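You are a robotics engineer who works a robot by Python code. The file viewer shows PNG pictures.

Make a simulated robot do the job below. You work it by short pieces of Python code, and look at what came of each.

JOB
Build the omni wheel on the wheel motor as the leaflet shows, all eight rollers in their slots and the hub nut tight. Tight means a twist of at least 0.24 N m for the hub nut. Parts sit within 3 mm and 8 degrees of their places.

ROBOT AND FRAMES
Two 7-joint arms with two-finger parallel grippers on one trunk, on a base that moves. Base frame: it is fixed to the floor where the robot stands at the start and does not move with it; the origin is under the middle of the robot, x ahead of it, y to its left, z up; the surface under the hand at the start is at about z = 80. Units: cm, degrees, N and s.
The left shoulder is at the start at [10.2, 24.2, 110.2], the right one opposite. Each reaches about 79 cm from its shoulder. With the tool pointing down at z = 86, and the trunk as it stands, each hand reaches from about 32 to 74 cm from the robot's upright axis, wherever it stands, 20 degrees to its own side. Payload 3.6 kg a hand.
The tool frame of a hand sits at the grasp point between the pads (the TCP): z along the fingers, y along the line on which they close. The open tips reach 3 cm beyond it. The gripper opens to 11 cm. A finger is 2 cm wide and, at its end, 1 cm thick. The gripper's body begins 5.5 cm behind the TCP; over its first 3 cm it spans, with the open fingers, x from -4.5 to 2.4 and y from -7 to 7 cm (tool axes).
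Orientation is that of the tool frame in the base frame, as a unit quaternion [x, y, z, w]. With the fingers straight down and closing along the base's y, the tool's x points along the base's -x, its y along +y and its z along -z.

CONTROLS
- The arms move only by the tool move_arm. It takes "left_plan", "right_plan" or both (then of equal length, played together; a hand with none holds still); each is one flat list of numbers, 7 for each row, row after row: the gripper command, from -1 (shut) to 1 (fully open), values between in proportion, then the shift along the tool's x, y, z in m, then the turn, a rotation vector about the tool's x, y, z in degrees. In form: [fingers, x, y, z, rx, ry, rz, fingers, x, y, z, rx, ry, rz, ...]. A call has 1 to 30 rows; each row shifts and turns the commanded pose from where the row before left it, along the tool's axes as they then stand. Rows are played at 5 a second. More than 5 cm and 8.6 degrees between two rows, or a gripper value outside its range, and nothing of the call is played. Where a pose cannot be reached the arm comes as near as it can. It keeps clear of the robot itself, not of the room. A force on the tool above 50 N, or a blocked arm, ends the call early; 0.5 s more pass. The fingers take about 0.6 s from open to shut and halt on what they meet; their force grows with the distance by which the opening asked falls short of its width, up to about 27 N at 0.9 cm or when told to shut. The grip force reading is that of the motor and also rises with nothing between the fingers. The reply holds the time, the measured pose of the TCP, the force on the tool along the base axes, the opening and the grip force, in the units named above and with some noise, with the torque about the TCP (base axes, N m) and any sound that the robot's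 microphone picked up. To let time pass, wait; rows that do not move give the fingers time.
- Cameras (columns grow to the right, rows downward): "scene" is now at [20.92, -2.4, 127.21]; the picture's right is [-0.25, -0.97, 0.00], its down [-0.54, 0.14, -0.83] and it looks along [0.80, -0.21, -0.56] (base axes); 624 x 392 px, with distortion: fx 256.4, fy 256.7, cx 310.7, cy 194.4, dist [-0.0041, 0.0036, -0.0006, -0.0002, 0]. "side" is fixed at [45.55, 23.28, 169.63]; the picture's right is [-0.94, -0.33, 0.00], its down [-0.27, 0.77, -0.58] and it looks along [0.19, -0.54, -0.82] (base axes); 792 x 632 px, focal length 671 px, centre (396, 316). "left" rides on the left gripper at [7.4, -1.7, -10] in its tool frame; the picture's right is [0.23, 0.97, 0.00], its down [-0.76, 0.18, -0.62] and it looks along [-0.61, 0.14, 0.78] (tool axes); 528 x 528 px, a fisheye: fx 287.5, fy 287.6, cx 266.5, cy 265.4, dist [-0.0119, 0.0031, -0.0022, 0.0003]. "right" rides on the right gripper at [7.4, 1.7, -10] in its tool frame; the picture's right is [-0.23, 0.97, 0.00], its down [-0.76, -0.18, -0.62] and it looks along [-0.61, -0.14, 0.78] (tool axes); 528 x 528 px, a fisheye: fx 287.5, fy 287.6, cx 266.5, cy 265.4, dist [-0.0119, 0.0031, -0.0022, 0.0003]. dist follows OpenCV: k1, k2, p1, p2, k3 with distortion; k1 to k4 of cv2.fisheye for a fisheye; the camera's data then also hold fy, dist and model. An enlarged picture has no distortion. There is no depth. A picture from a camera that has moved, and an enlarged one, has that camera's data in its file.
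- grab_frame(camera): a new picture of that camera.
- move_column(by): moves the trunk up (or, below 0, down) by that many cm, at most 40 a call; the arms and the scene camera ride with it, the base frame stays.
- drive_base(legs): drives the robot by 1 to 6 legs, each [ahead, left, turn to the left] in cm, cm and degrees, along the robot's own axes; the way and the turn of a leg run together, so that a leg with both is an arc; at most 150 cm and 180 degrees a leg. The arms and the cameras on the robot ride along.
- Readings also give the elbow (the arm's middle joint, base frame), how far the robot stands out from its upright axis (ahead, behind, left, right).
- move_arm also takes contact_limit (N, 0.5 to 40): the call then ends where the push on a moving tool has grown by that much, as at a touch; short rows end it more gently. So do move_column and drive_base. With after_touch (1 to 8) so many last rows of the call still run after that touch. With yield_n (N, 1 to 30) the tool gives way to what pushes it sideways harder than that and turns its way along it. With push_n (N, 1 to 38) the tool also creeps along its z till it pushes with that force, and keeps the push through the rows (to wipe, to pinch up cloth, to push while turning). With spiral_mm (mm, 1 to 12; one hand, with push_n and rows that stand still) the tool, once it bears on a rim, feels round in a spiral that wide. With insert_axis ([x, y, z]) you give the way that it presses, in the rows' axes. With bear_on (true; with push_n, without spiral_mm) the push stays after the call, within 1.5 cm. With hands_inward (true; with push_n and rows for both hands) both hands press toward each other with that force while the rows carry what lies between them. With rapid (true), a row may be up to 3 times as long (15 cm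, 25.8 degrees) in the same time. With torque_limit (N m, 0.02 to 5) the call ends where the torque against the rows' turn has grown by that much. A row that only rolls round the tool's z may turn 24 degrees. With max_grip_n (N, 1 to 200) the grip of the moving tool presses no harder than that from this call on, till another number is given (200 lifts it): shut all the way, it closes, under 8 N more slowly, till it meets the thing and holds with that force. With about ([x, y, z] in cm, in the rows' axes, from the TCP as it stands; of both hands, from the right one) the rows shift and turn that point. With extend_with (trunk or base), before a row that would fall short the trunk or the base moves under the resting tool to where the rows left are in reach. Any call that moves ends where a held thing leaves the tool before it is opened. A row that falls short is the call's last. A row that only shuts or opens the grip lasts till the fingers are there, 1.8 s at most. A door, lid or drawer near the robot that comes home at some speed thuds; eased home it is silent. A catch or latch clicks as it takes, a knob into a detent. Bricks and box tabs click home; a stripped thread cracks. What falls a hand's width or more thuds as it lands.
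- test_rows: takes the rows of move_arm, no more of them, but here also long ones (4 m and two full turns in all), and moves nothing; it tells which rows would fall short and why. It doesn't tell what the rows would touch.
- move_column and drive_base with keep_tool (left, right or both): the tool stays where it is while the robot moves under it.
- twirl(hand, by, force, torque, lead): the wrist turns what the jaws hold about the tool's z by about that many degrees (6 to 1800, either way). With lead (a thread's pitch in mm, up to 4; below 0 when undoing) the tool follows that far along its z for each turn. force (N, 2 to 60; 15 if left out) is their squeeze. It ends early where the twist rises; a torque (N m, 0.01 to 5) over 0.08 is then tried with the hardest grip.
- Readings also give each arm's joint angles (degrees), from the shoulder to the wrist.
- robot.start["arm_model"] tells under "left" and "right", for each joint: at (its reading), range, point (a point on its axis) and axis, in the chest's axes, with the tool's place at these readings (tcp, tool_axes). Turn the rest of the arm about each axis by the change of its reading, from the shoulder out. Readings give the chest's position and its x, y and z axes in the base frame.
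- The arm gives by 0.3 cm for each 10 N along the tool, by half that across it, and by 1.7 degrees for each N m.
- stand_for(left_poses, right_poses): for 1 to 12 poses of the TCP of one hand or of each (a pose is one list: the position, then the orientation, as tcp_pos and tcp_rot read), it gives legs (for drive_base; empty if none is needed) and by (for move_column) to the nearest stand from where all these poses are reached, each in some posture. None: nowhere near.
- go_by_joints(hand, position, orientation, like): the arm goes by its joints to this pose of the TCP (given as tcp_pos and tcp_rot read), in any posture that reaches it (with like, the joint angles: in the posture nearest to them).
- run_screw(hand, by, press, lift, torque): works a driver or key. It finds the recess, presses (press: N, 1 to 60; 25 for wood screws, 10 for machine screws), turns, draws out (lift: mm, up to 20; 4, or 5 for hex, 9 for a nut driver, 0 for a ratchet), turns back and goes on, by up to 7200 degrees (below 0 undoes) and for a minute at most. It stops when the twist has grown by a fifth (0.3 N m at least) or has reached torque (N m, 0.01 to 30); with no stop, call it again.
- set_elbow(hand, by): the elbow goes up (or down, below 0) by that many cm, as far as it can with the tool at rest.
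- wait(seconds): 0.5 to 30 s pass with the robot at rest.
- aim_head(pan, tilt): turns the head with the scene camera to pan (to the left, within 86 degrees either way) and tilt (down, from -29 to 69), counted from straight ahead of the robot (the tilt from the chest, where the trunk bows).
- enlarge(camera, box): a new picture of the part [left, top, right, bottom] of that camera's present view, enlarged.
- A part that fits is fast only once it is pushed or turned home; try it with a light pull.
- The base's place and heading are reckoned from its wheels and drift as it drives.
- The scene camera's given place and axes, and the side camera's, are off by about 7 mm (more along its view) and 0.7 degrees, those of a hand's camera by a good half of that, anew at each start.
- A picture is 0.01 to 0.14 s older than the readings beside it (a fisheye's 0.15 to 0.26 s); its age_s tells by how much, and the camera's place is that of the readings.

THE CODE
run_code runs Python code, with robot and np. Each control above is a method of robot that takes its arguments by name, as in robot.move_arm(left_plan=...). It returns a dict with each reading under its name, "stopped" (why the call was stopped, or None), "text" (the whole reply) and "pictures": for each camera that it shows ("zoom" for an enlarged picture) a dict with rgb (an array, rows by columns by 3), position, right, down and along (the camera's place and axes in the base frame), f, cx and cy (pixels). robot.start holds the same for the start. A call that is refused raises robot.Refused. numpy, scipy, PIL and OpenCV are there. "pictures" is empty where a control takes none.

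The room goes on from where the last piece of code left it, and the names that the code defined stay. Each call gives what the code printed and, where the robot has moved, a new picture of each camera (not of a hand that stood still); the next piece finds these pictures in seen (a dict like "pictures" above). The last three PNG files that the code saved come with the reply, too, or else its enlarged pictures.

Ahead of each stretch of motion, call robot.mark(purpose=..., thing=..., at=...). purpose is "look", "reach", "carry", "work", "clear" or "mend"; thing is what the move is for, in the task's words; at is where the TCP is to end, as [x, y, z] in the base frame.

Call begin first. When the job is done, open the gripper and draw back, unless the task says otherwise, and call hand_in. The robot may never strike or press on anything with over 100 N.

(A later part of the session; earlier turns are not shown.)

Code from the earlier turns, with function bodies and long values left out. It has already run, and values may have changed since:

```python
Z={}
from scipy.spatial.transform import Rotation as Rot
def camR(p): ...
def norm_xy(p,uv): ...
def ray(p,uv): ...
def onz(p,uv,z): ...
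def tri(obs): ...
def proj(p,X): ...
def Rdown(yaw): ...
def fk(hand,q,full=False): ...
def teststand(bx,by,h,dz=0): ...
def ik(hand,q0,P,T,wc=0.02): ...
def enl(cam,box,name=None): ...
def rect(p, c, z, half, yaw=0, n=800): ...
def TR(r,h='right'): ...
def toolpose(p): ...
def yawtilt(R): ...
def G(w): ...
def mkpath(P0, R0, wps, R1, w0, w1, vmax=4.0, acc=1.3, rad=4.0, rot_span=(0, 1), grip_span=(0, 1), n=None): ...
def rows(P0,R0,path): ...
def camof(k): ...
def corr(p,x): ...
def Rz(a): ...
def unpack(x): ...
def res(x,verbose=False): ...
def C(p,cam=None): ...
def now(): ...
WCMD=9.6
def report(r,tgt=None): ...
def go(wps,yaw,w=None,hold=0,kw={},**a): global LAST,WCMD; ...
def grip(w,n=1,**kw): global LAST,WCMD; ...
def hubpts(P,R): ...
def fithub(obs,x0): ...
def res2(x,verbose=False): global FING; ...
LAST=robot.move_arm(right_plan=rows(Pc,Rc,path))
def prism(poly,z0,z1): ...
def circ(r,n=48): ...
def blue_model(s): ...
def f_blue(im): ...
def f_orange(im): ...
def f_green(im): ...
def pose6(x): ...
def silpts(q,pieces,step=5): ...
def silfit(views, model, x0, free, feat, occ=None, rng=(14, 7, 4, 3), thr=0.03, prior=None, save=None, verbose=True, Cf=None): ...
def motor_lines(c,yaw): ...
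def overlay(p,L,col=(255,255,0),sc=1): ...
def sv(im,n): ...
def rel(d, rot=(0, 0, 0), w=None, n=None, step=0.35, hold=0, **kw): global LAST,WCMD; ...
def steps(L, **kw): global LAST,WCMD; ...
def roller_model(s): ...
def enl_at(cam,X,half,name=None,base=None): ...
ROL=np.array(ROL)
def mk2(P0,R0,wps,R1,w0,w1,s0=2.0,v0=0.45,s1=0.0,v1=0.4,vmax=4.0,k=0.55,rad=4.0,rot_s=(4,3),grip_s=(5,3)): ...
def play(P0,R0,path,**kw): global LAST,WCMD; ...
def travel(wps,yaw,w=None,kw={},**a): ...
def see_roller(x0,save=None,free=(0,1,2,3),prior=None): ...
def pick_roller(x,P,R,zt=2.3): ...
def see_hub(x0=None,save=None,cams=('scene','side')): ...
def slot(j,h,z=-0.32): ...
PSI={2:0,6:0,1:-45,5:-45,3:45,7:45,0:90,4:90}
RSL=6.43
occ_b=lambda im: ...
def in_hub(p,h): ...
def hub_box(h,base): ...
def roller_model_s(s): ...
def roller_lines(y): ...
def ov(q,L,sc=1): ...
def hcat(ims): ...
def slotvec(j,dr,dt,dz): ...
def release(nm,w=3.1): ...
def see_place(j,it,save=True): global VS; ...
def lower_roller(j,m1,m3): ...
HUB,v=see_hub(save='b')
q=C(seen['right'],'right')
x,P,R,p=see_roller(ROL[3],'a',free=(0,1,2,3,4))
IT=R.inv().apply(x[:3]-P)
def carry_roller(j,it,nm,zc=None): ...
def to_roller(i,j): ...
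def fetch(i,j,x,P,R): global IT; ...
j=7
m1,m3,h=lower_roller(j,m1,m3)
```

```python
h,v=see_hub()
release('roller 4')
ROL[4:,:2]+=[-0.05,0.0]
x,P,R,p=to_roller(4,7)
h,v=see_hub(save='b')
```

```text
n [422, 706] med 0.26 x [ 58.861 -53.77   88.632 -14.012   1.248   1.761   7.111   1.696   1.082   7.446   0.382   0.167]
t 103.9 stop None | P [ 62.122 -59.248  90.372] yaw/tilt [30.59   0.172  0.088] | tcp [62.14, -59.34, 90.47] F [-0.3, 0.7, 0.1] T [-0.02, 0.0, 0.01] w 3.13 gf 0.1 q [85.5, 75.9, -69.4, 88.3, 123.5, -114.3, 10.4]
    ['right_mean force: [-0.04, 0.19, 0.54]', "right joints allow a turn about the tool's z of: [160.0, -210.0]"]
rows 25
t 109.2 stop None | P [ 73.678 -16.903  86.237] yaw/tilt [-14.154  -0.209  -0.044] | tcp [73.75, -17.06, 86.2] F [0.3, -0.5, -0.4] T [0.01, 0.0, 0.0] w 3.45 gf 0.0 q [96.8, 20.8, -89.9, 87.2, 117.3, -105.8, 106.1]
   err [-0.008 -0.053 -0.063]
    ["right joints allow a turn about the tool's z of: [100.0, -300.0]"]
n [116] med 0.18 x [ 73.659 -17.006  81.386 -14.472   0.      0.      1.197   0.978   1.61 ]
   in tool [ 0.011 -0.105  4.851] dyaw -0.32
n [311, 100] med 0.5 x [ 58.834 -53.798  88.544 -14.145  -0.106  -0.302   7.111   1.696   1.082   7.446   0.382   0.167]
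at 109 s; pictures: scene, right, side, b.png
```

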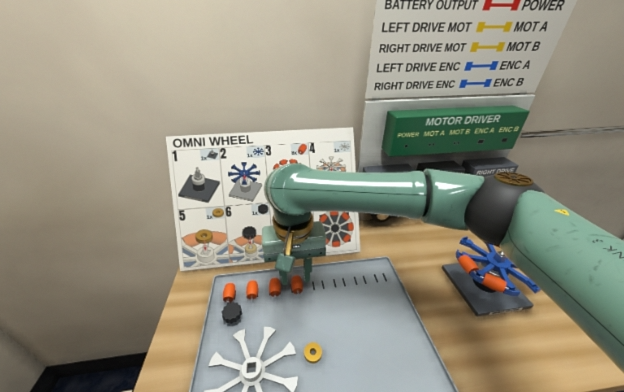

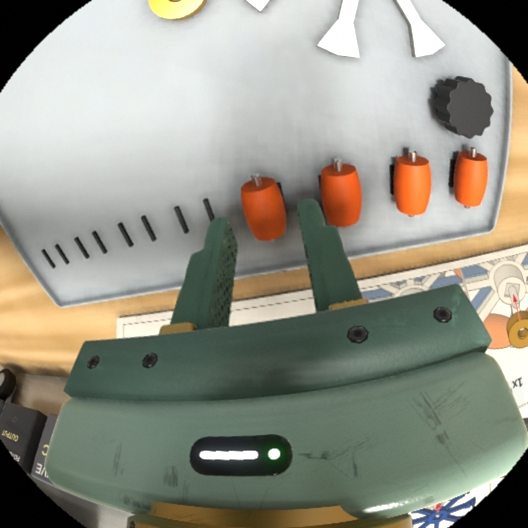

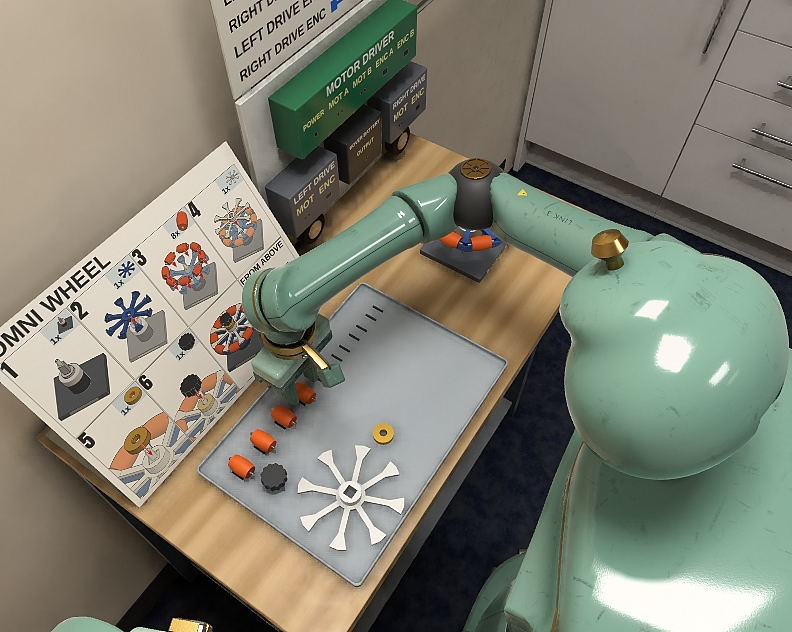

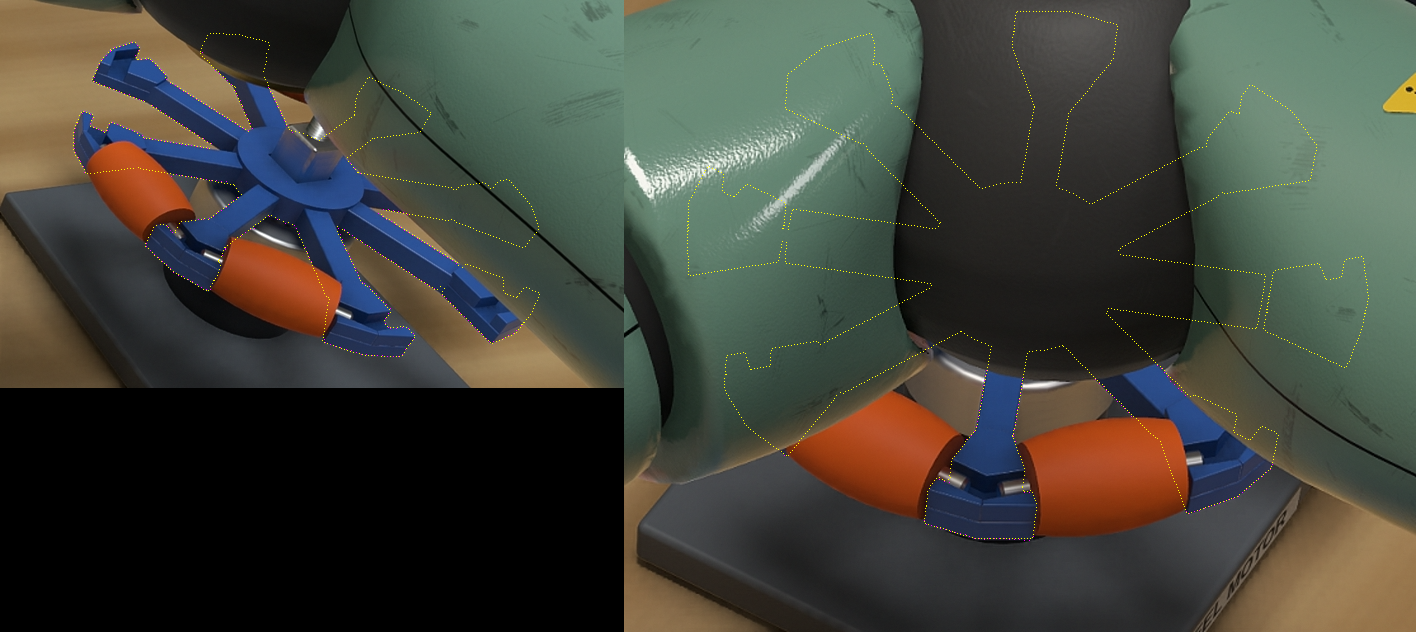

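```python
def travel(wps,yaw,w=None,kw={},hold=1,**a):
    P0,R0=now();path=mk2(P0,R0,wps,yaw if isinstance(yaw,Rot) else Rdown(yaw),WCMD,WCMD if w is None else w,**a);path+=[path[-1]]*hold;print('rows',len(path))
    return play(P0,R0,path,**kw)
def lower_roller(j,m1,m3):
    assert np.abs(m1[:3]-m3[:3]).max()<.33
    m=.5*m1+.5*m3;sk=float(np.clip(-m1[3],-2,2))*.7;dz=(0.5-m[2])
    lat=slotvec(j,RSL-m[0],-m[1],0)*.9
    L=[(lat+[0,0,-.12],[0,0,sk]),([0,0,-.18],)]+[([0,0,(dz+.3)/3],)]*3+[([0,0,0],)]
    r=steps(L,contact_limit=2.5);assert r['stopped'] is None
    m1,m3,h=see_place(j,IT);m=.5*m1+.5*m3
    assert abs(m[0]-RSL)<.2 and abs(m[1])<.15 and np.abs(h[4:6]).max()<1.0
    dz=-.2-m[2]
    r=steps([(slotvec(j,(RSL-m[0])*.7,-m[1]*.5,dz*.2),),([0,0,dz*.4],),([0,0,dz*.4],)],contact_limit=2.5)
    return see_place(j,IT)
j=1
m1,m3,h=fetch(4,j,x,P,R)
m1,m3,h=lower_roller(j,m1,m3)
```

```text
t 110.8 stop None | P [ 73.581 -16.975  83.931] yaw/tilt [-14.675  -0.293  -0.103] | tcp [73.52, -17.04, 83.89] F [-0.4, -0.4, -0.4] T [-0.01, -0.02, 0.0] w 3.45 gf 0.0 q [94.1, 20.7, -90.4, 86.5, 113.8, -103.6, 105.2]
   err [-0.095  0.051  0.094]
    ["right joints allow a turn about the tool's z of: [70.0, -300.0]"]
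t 112.1 stop None | P [ 73.663 -17.02   83.96 ] yaw/tilt [-14.685  -0.139  -0.068] | tcp [73.52, -17.02, 83.94] F [0.9, -0.4, 0.6] T [0.03, 0.05, 0.04] w 2.26 gf 13.6 q [94.2, 20.6, -90.4, 86.4, 114.1, -103.7, 105.2]
    ['right_mean force: [-0.01, -0.03, -0.09]', "right joints allow a turn about the tool's z of: [70.0, -300.0]"]
n [91] med 0.27 x [ 73.589 -16.984  81.768 -14.78    0.593   0.      1.197   0.978   1.61 ]
   in tool [0.086 0.017 2.192] dyaw -0.09
rows 22
t 117.0 stop None | P [ 64.607 -50.562  92.104] yaw/tilt [-59.055   0.024   0.037] | tcp [64.47, -50.5, 92.01] F [1.0, -0.4, 0.4] T [-0.04, 0.02, -0.01] w 2.26 gf 13.5 q [105.9, 70.8, -91.6, 98.3, 126.8, -110.5, 114.1]
   err [ 0.2    0.028 -0.233]
    ["right joints allow a turn about the tool's z of: [60.0, -320.0]"]
n [375, 581] med 0.48 x [ 58.842 -53.756  88.55  -13.945  -0.181   0.065   7.111   1.696   1.082   7.446   0.382   0.167]
n [346] med 0.42 x [ 58.885 -53.649  88.417 -14.024  -0.136   0.011   7.111   1.696   1.082   7.446   0.382   0.167]
   in tool [0.082 0.01  2.212] 
   roller r,t,z,skew,pitch: hand cam [ 6.508 -0.216  1.461  0.274  0.061]  3 cams [ 6.475 -0.262  1.286  0.274  0.061]
t 118.4 stop None | P [ 64.425 -50.519  91.362] yaw/tilt [-59.061  -0.022  -0.007] | tcp [64.4, -50.62, 91.38] F [0.5, 0.6, -0.8] T [0.02, 0.0, -0.02] w 2.26 gf 13.3 q [104.8, 71.0, -91.7, 98.9, 125.6, -109.0, 113.8]
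   err [-0.025 -0.114  0.131]
    ["right joints allow a turn about the tool's z of: [60.0, -320.0]"]
n [363, 589] med 0.5 x [ 58.839 -53.748  88.56  -13.833  -0.168   0.045   7.111   1.696   1.082   7.446   0.382   0.167]
n [365] med 0.45 x [ 58.897 -53.879  88.476 -13.904  -0.258  -0.616   7.111   1.696   1.082   7.446   0.382   0.167]
   in tool [0.088 0.016 2.188] 
   roller r,t,z,skew,pitch: hand cam [ 6.484  0.101  0.711  0.138 -0.043]  3 cams [ 6.428 -0.004  0.504  0.138 -0.043]
t 119.4 stop None | P [ 64.276 -50.469  90.592] yaw/tilt [-58.981   0.083   0.036] | tcp [64.25, -50.56, 90.47] F [-0.3, -0.8, -0.1] T [0.01, 0.0, -0.04] w 2.26 gf 13.8 q [103.8, 71.0, -91.8, 98.9, 124.4, -107.7, 113.1]
   err [-0.145  0.081  0.037]
    ["right joints allow a turn about the tool's z of: [60.0, -290.0]"]
n [368, 568] med 0.49 x [ 58.84  -53.75   88.556 -13.71   -0.158   0.077   7.111   1.696   1.082   7.446   0.382   0.167]
n [358] med 0.47 x [ 58.779 -53.743  88.332 -13.771  -0.039   0.005   7.111   1.696   1.082   7.446   0.382   0.167]
   in tool [0.116 0.021 2.15 ] 
   roller r,t,z,skew,pitch: hand cam [ 6.418  0.069  0.107 -0.14  -0.171]  3 cams [ 6.403 -0.005 -0.232 -0.14  -0.171]
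at 119 s; pictures: scene, right, side, a.png
```

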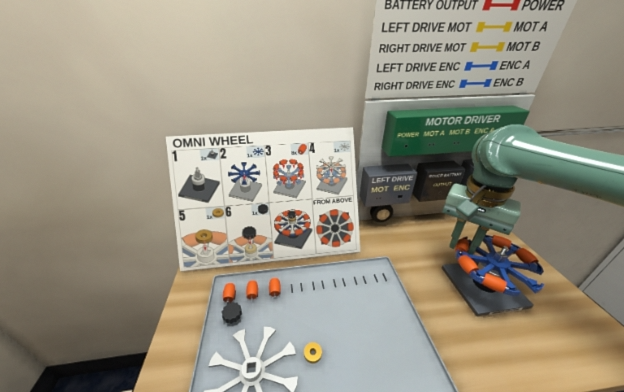

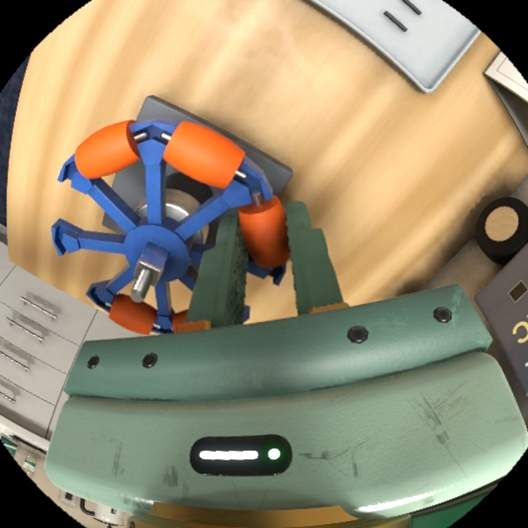

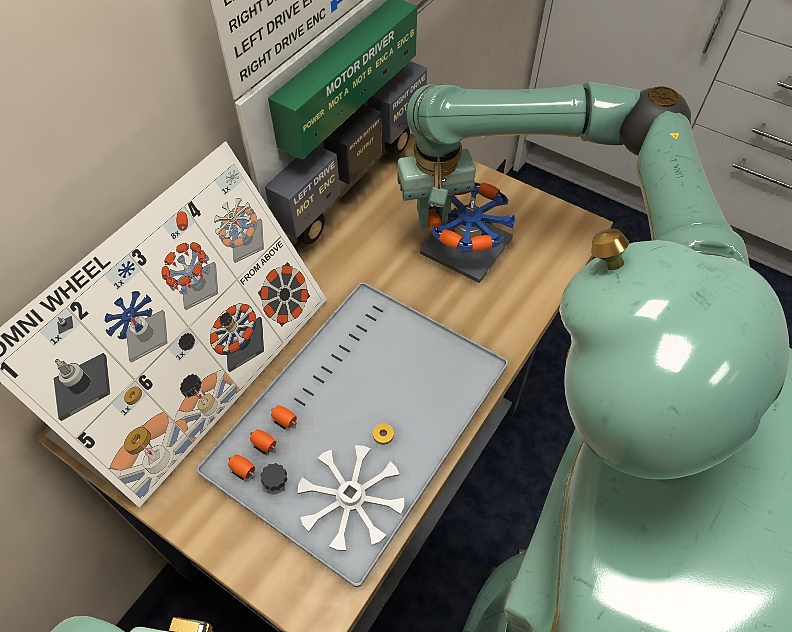

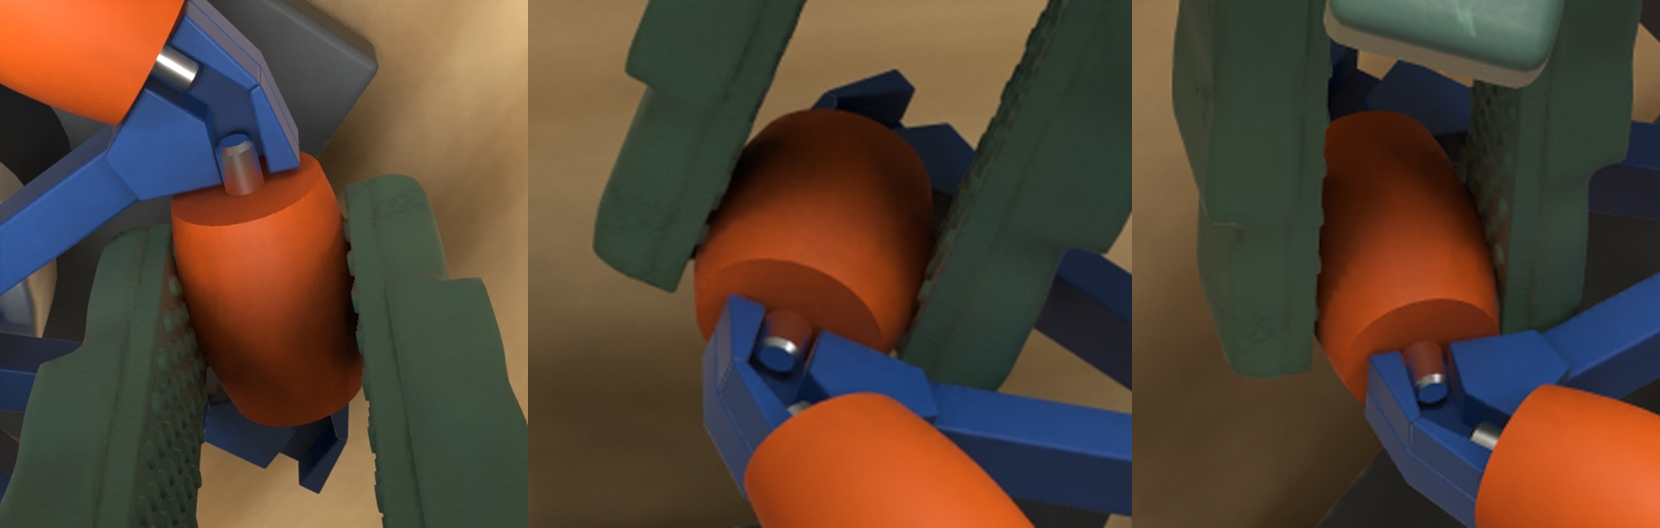

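```python
release('roller 5')
HUB,v=see_hub(save='b');assert np.abs(HUB[4:6]).max()<1
x,P,R,p=to_roller(5,1)
j=5
m1,m3,h=fetch(5,j,x,P,R)
m1,m3,h=lower_roller(j,m1,m3)
```

```text
t 120.0 stop None | P [ 64.305 -50.465  90.559] yaw/tilt [-58.971   0.097   0.053] | tcp [64.28, -50.55, 90.43] F [0.3, -0.2, -0.5] T [0.0, -0.01, 0.03] w 3.16 gf 0.0 q [103.7, 70.9, -91.8, 98.8, 124.3, -107.6, 113.0]
    ['right_mean force: [-0.25, -0.13, -0.46]', "right joints allow a turn about the tool's z of: [60.0, -290.0]"]
n [359, 574] med 0.49 x [ 58.843 -53.774  88.53  -13.723  -0.129   0.051   7.111   1.696   1.082   7.446   0.382   0.167]
rows 24
t 124.9 stop None | P [ 75.067 -12.563  86.393] yaw/tilt [-14.787   0.09    0.267] | tcp [74.97, -12.52, 86.32] F [0.3, 0.7, 0.3] T [0.01, -0.02, 0.05] w 3.41 gf 0.1 q [96.9, 12.5, -89.5, 79.1, 118.0, -106.5, 107.2]
   err [ 0.225 -0.183  0.093]
    ["right joints allow a turn about the tool's z of: [100.0, -300.0]"]
n [115] med 0.17 x [ 74.772 -12.662  81.506 -14.514   0.      0.      1.197   0.978   1.61 ]
   in tool [ 0.247 -0.191  4.887] dyaw 0.27
t 126.5 stop None | P [ 74.676 -12.644  83.899] yaw/tilt [-14.296   0.155   0.22 ] | tcp [74.75, -12.61, 83.91] F [-0.1, 0.2, 0.3] T [0.02, 0.03, 0.0] w 3.41 gf 0.1 q [94.2, 12.7, -90.0, 79.2, 114.7, -104.3, 105.6]
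   err [-0.125  0.051 -0.057]
    ["right joints allow a turn about the tool's z of: [70.0, -290.0]"]
t 127.6 stop None | P [ 74.735 -12.605  83.889] yaw/tilt [-14.384  -0.044   0.101] | tcp [74.8, -12.6, 83.99] F [1.1, -1.4, 1.6] T [-0.02, -0.02, -0.01] w 2.23 gf 13.1 q [94.2, 12.6, -90.1, 79.3, 114.4, -104.2, 105.9]
    ['right_mean force: [-0.09, -0.22, -0.14]', "right joints allow a turn about the tool's z of: [70.0, -290.0]"]
n [87] med 0.22 x [ 74.748 -12.584  81.603 -14.338  -0.041   0.      1.197   0.978   1.61 ]
   in tool [-0.007  0.019  2.286] dyaw 0.05
rows 27
t 133.1 stop None | P [ 53.477 -57.329  92.726] yaw/tilt [-58.442   0.233  -0.208] | tcp [53.51, -57.27, 92.74] F [-0.4, 0.0, -1.0] T [-0.02, 0.0, -0.05] w 2.23 gf 13.1 q [109.5, 92.4, -93.5, 109.2, 128.0, -113.8, 104.5]
   err [ 0.153 -0.212  0.326]
    ["right joints allow a turn about the tool's z of: [60.0, -270.0]"]
n [386, 647] med 0.49 x [ 58.831 -53.754  88.558 -13.803  -0.141   0.022   7.111   1.696   1.082   7.446   0.382   0.167]
n [436] med 0.46 x [ 58.868 -53.906  88.372 -13.72   -0.011  -0.184   7.111   1.696   1.082   7.446   0.382   0.167]
   in tool [-0.015  0.012  2.302] 
   roller r,t,z,skew,pitch: hand cam [ 6.388  0.15   2.042  0.583 -0.192]  3 cams [ 6.422  0.302  1.715  0.583 -0.192]
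t 134.8 stop None | P [ 53.336 -57.048  91.291] yaw/tilt [-58.939   0.174  -0.14 ] | tcp [53.19, -57.06, 91.11] F [0.2, 0.3, -1.0] T [0.0, -0.02, 0.0] w 2.23 gf 13.2 q [107.9, 92.7, -94.7, 109.9, 125.2, -110.0, 103.5]
   err [-0.017  0.119 -0.057]
    ["right joints allow a turn about the tool's z of: [60.0, -270.0]"]
n [355, 619] med 0.49 x [ 58.833 -53.769  88.542 -13.793  -0.169   0.039   7.111   1.696   1.082   7.446   0.382   0.167]
n [411] med 0.5 x [ 58.86  -53.776  88.585 -13.794  -0.139  -0.107   7.111   1.696   1.082   7.446   0.382   0.167]
   in tool [-0.004  0.018  2.27 ] 
   roller r,t,z,skew,pitch: hand cam [ 6.41  -0.057  0.443  0.191  0.07 ]  3 cams [6.45  0.031 0.25  0.191 0.07 ]
t 135.7 stop None | P [ 53.424 -56.99   90.572] yaw/tilt [-58.983   0.152  -0.141] | tcp [53.45, -56.96, 90.66] F [0.3, -0.3, -0.2] T [0.01, 0.04, -0.03] w 2.23 gf 13.2 q [107.4, 92.6, -95.1, 109.7, 124.3, -108.7, 102.8]
   err [ 0.085  0.063 -0.173]
    ["right joints allow a turn about the tool's z of: [70.0, -270.0]"]
n [359, 611] med 0.5 x [ 58.829 -53.747  88.566 -13.809  -0.151   0.059   7.111   1.696   1.082   7.446   0.382   0.167]
n [402] med 0.5 x [ 58.917 -53.723  88.311 -13.8    -0.199  -0.145   7.111   1.696   1.082   7.446   0.382   0.167]
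   in tool [-0.008  0.017  2.276] 
   roller r,t,z,skew,pitch: hand cam [ 6.383 -0.042 -0.005  0.193  0.07 ]  3 cams [ 6.459  0.236 -0.399  0.193  0.07 ]
at 136 s; pictures: scene, right, side, b.png, a.png
```

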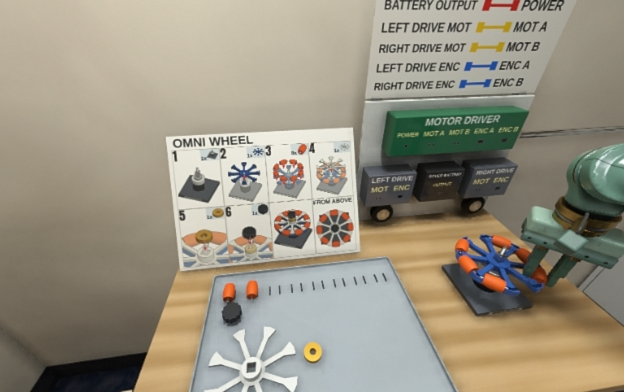

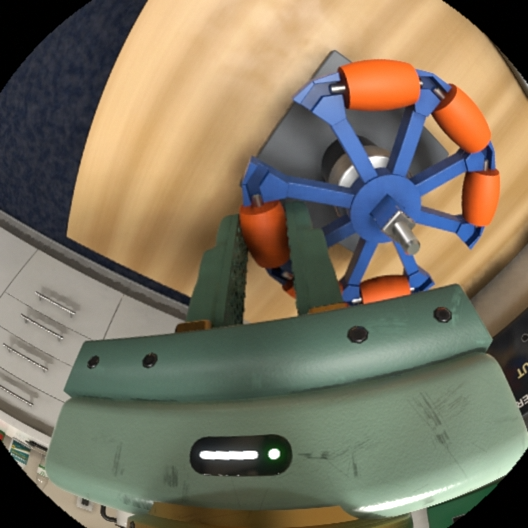

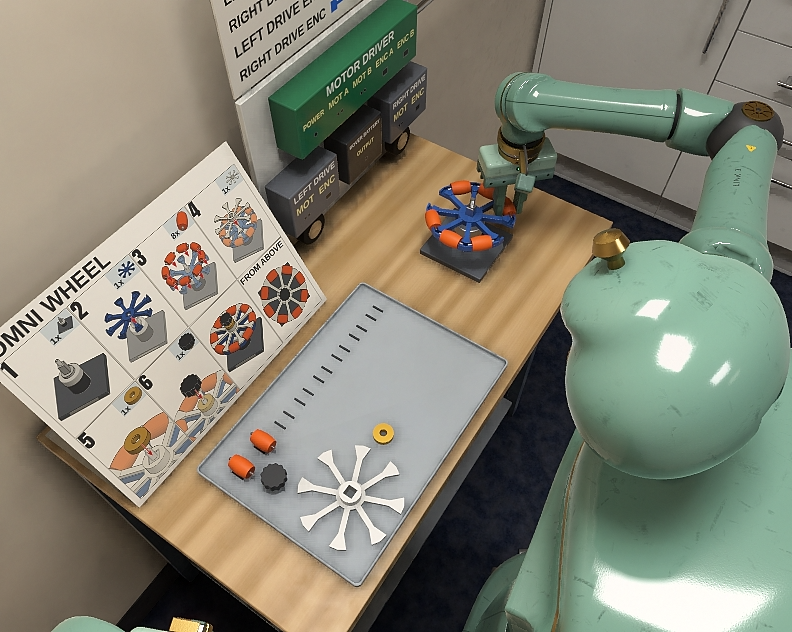

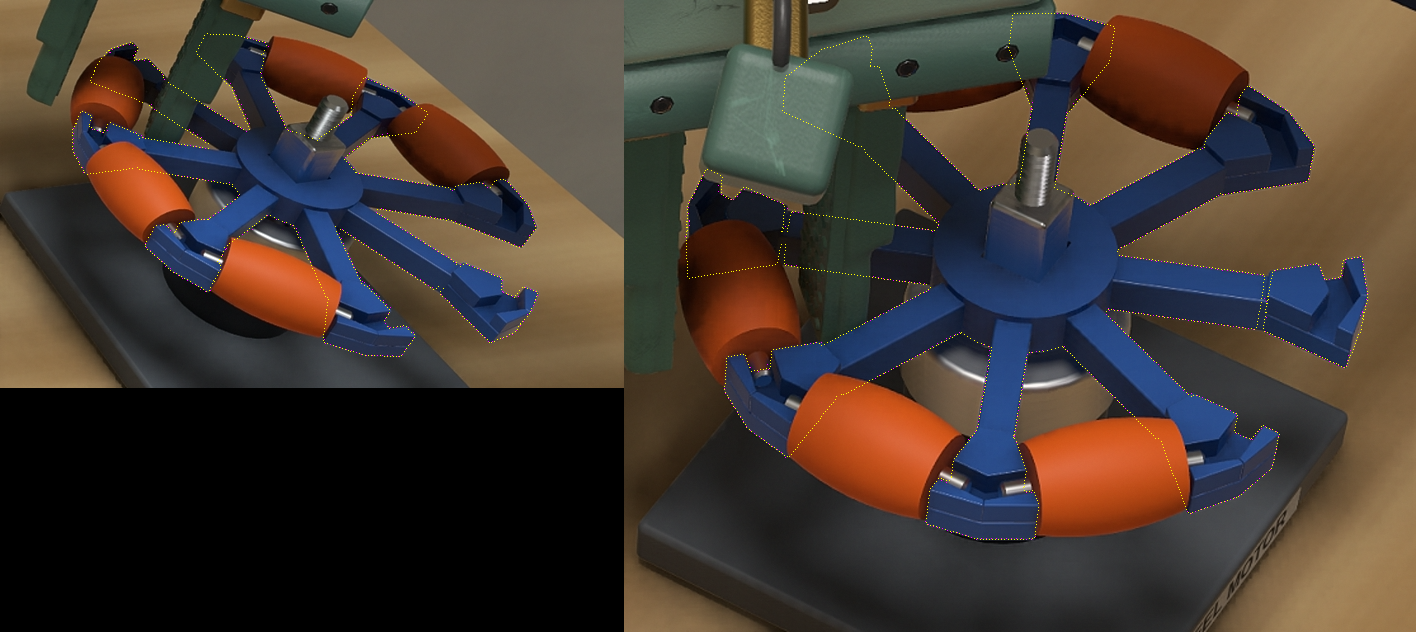

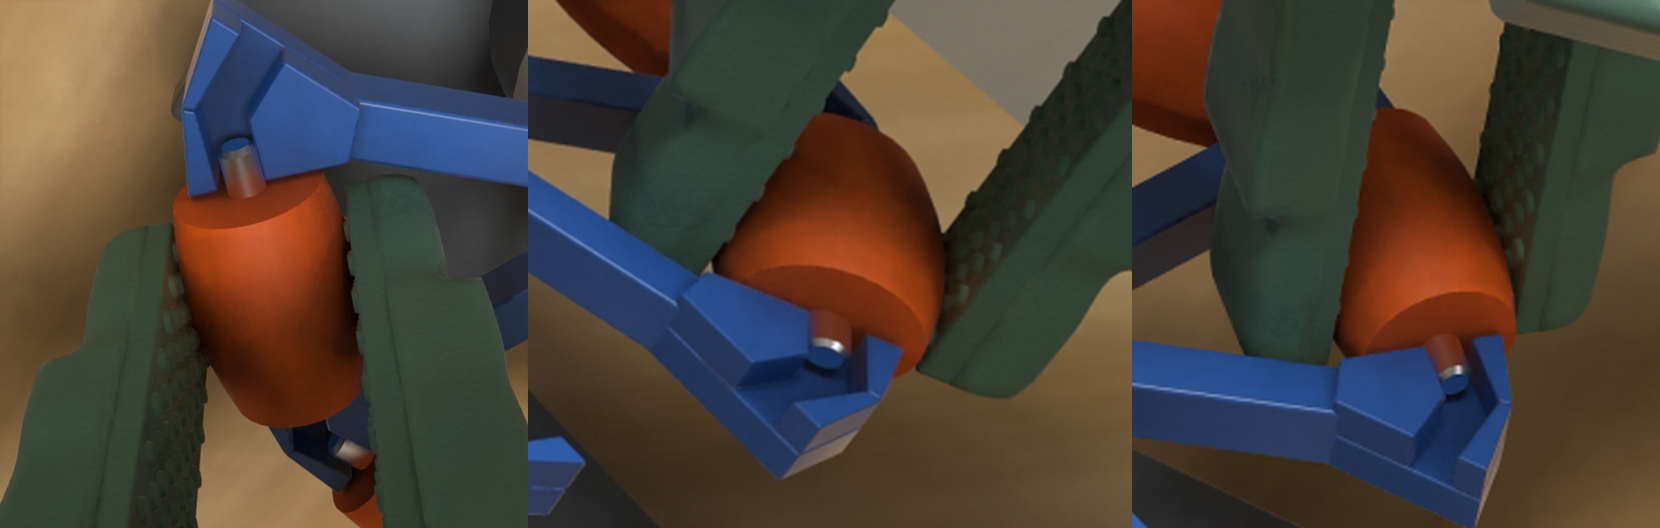

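```python
sc,sd_=C(seen['scene'],'scene'),C(seen['side'],'side')
for a,b_ in[((392,124),(296,117)),((366,181),(294,201))]:
    X,e=tri([(sc,a),(sd_,b_)]);print('board',X@Rz(-14.3),e)
release('roller 6')
HUB,v=see_hub(save='b');assert np.abs(HUB[4:6]).max()<1
x,P,R,p=to_roller(6,5)
for j in(0,4):
    yaw=HUB[3]+PSI[j];T=slot(j,HUB,1.6)+[0,0,2.3]
    path=mk2(P,R,[[P[0],P[1],96],[T[0],T[1],98],T],Rdown(yaw),0,0,s0=1.0,s1=0.6,v1=.33,rad=4,rot_s=(4.5,2.5))
    print(len(path),robot.test_rows(right_plan=rows(P,R,path))['text'])
print(robot.test_rows(right_plan=rows(P,R,[(np.r_[ROL[7,:2],96],R,3),(np.r_[ROL[7,:2],83.8],R,3)]))['text'])
```

```text
board [ 90.776 -20.851 109.906] [0.312 0.312]
board [ 89.928 -16.7    97.246] [0.617 0.617]
t 136.5 stop None | P [ 53.411 -56.969  90.571] yaw/tilt [-58.971   0.176  -0.143] | tcp [53.44, -56.94, 90.66] F [0.6, 0.3, 0.8] T [0.03, 0.0, 0.03] w 3.14 gf 0.1 q [107.3, 92.6, -95.0, 109.7, 124.3, -108.8, 102.8]
    ['right_mean force: [-0.23, -0.09, -0.19]', "right joints allow a turn about the tool's z of: [70.0, -270.0]"]
n [357, 608] med 0.5 x [ 58.83  -53.752  88.56  -13.796  -0.173   0.06    7.111   1.696   1.082   7.446   0.382   0.167]
rows 29
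t 142.5 stop None | P [75.881 -8.012 86.505] yaw/tilt [-14.18    0.221   0.155] | tcp [75.92, -8.03, 86.4] F [0.1, 0.4, -1.3] T [-0.01, 0.03, 0.02] w 3.46 gf 0.0 q [97.4, 4.1, -90.0, 70.9, 118.4, -106.2, 106.6]
   err [-0.119 -0.104  0.205]
    ["right joints allow a turn about the tool's z of: [100.0, -290.0]"]
n [116] med 0.23 x [ 75.932  -8.289  81.556 -14.484   0.      0.      1.197   0.978   1.61 ]
   in tool [-0.139 -0.265  4.948] dyaw -0.3
25 every row is in reach
25 every row is in reach
every row is in reach
at 143 s; pictures: scene, right, side, b.png
```

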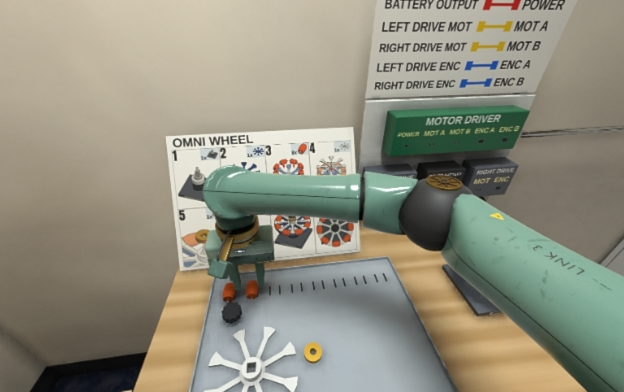

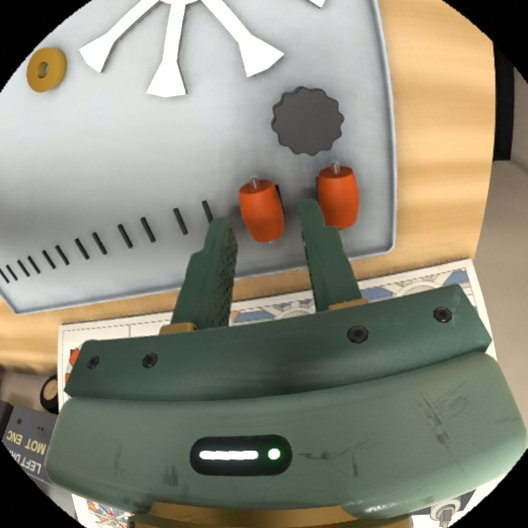

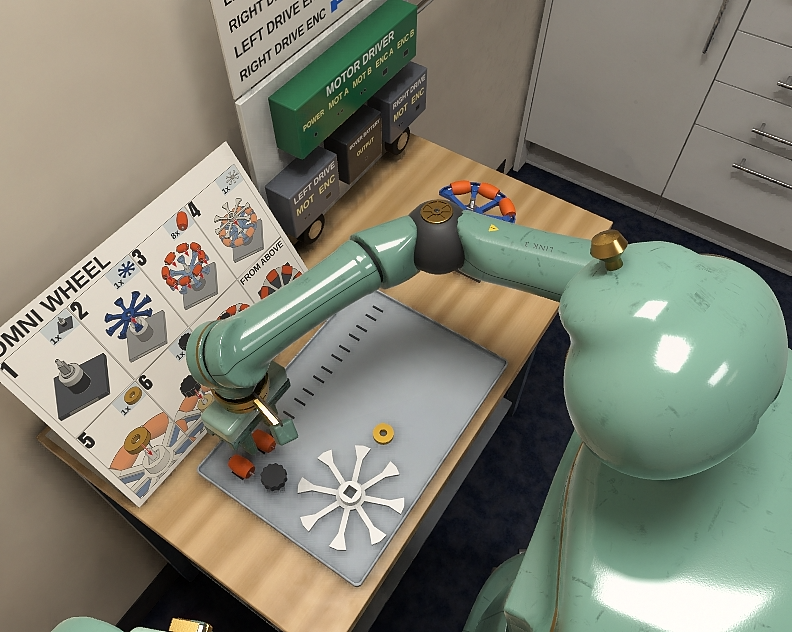

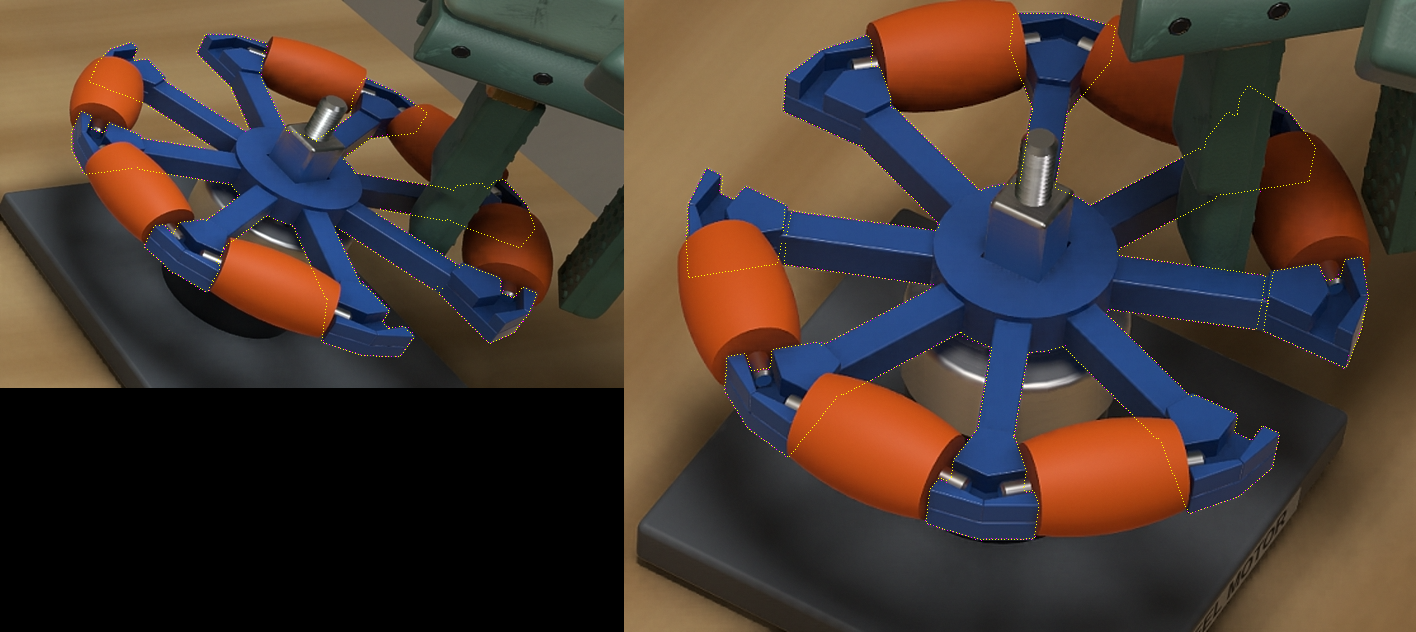

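```python
Z['r9_nut']=enl('right',[262,78,352,165])
j=0
m1,m3,h=fetch(6,j,x,P,R)
```

```text
t 144.2 stop None | P [75.934 -8.223 83.728] yaw/tilt [-14.628  -0.178   0.049] | tcp [75.84, -8.25, 83.89] F [1.0, 0.1, -0.4] T [0.01, -0.02, -0.03] w 3.46 gf 0.2 q [94.6, 4.1, -90.7, 70.3, 114.5, -103.5, 105.4]
   err [-0.033  0.095 -0.278]
    ["right joints allow a turn about the tool's z of: [70.0, -280.0]"]
t 145.3 stop None | P [75.965 -8.159 83.791] yaw/tilt [-14.635  -0.191   0.017] | tcp [75.75, -8.35, 83.84] F [-0.4, -0.2, 0.5] T [-0.04, 0.04, 0.02] w 2.26 gf 13.2 q [94.7, 4.1, -90.7, 70.1, 114.7, -103.7, 105.3]
    ['right_mean force: [-0.14, 0.28, 0.25]', "right joints allow a turn about the tool's z of: [70.0, -280.0]"]
n [82] med 0.27 x [ 75.898  -8.119  81.56  -14.7     0.341   0.      1.197   0.978   1.61 ]
   in tool [0.082 0.019 2.231] dyaw -0.06
rows 26
t 150.5 stop None | P [ 65.182 -55.362  92.72 ] yaw/tilt [76.385  0.005  0.084] | tcp [65.17, -55.33, 92.71] F [-0.3, 0.6, 0.8] T [0.0, 0.02, -0.03] w 2.26 gf 13.0 q [74.4, 66.4, -47.7, 89.0, 127.1, -132.8, -18.8]
   err [ 0.073 -0.15   0.312]
    ["right joints allow a turn about the tool's z of: [200.0, -170.0]"]
n [350, 603] med 0.26 x [ 58.827 -53.708  88.606 -13.785  -0.172   0.103   7.111   1.696   1.082   7.446   0.382   0.167]
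n [418] med 0.52 x [ 58.797 -53.893  88.361 -13.793  -0.244   0.577   7.111   1.696   1.082   7.446   0.382   0.167]
   in tool [0.031 0.007 2.3  ] 
   roller r,t,z,skew,pitch: hand cam [ 6.546  0.09   2.047  0.47  -0.116]  3 cams [ 6.502  0.152  1.917  0.47  -0.116]
at 151 s; pictures: scene, right, side, a.png
```

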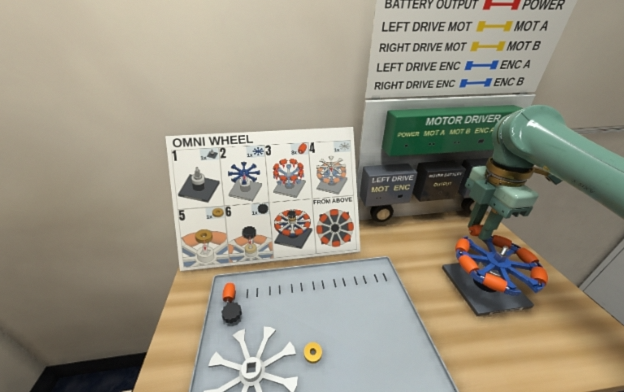

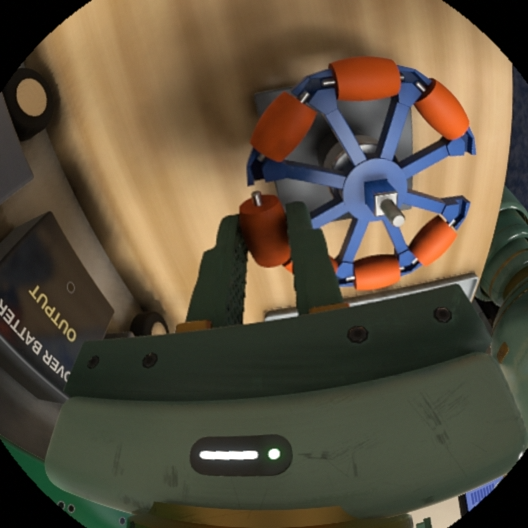

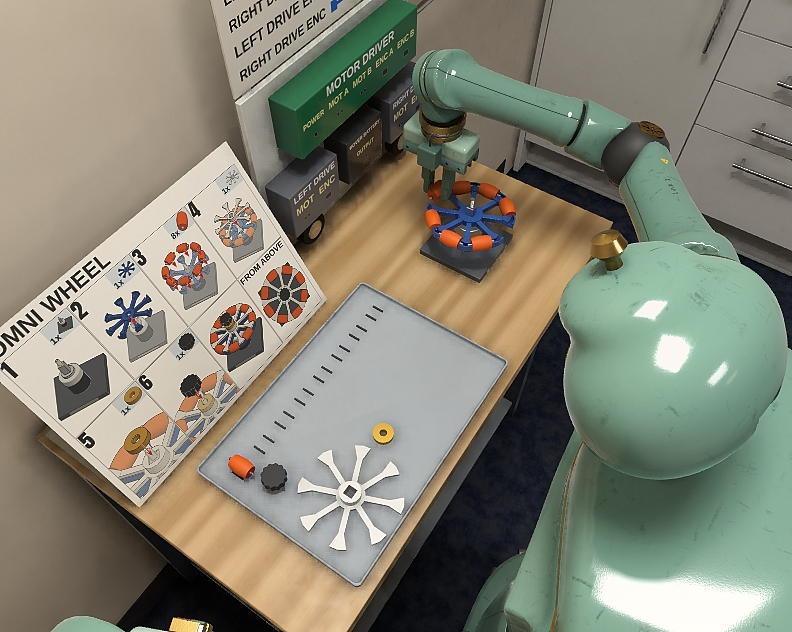

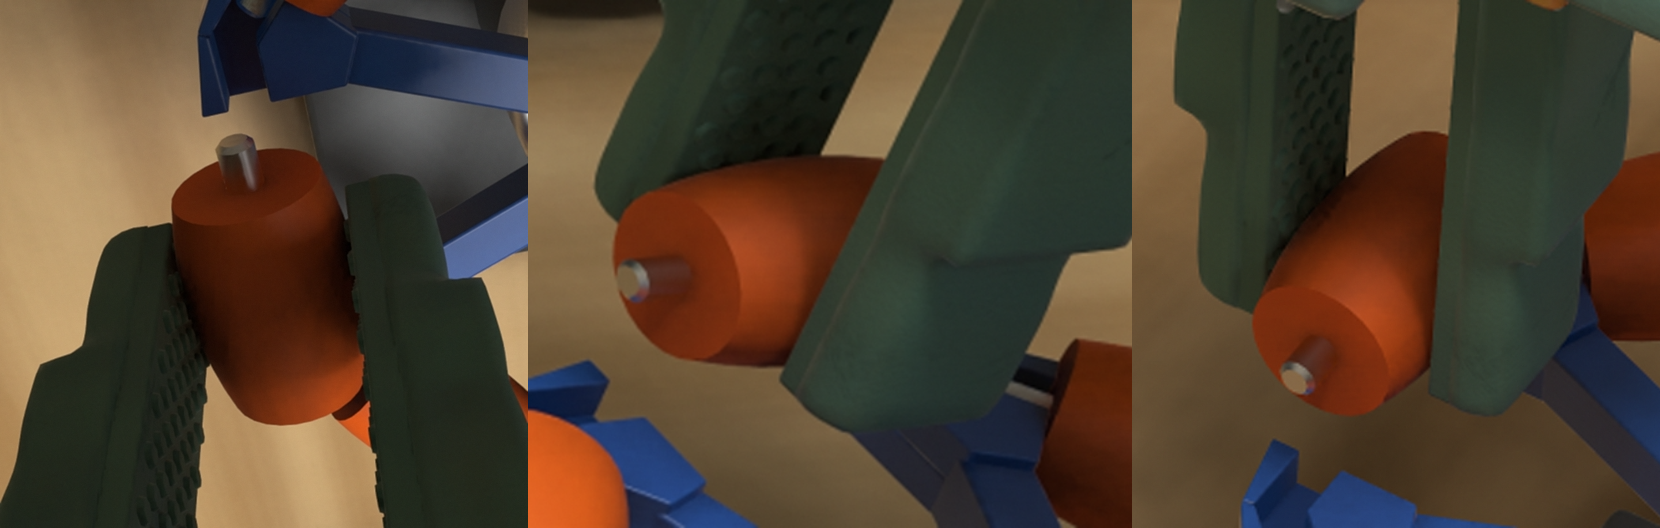

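```python
m1,m3,h=lower_roller(j,m1,m3)
```

```text
t 151.9 stop None | P [ 65.008 -55.455  91.186] yaw/tilt [75.871  0.143 -0.044] | tcp [65.05, -55.34, 91.14] F [-0.5, 0.0, 0.0] T [-0.01, 0.0, -0.01] w 2.26 gf 12.4 q [71.6, 66.5, -46.9, 89.4, 124.3, -129.7, -20.5]
   err [-0.066 -0.007 -0.052]
    ["right joints allow a turn about the tool's z of: [200.0, -170.0]"]
n [336, 579] med 0.26 x [ 58.827 -53.706  88.607 -13.776  -0.169   0.122   7.111   1.696   1.082   7.446   0.382   0.167]
n [404] med 0.49 x [ 58.718 -53.944  88.368 -13.807  -0.118   0.456   7.111   1.696   1.082   7.446   0.382   0.167]
   in tool [0.036 0.01  2.284] 
   roller r,t,z,skew,pitch: hand cam [ 6.454 -0.     0.533  0.018  0.017]  3 cams [6.446 0.046 0.461 0.018 0.017]
t 153.2 stop None | P [ 65.124 -55.483  90.514] yaw/tilt [75.757  0.069  0.066] | tcp [65.09, -55.53, 90.4] F [-0.1, 0.4, 1.0] T [-0.01, -0.05, 0.01] w 2.26 gf 13.4 q [70.4, 66.4, -46.5, 89.2, 122.9, -128.2, -21.6]
   err [ 0.133 -0.02   0.024]
    ["right joints allow a turn about the tool's z of: [200.0, -170.0]"]
n [324, 562] med 0.26 x [ 58.849 -53.721  88.608 -13.813   0.5     0.149   7.111   1.696   1.082   7.446   0.382   0.167]
n [403] med 0.6 x [ 58.802 -53.915  88.569 -13.99    0.201   0.526   7.111   1.696   1.082   7.446   0.382   0.167]
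   in tool [0.037 0.009 2.279] 
   roller r,t,z,skew,pitch: hand cam [ 6.503 -0.031 -0.297  0.044  0.098]  3 cams [ 6.499  0.011 -0.373  0.044  0.098]
at 153 s; pictures: scene, right, side, a.png
```

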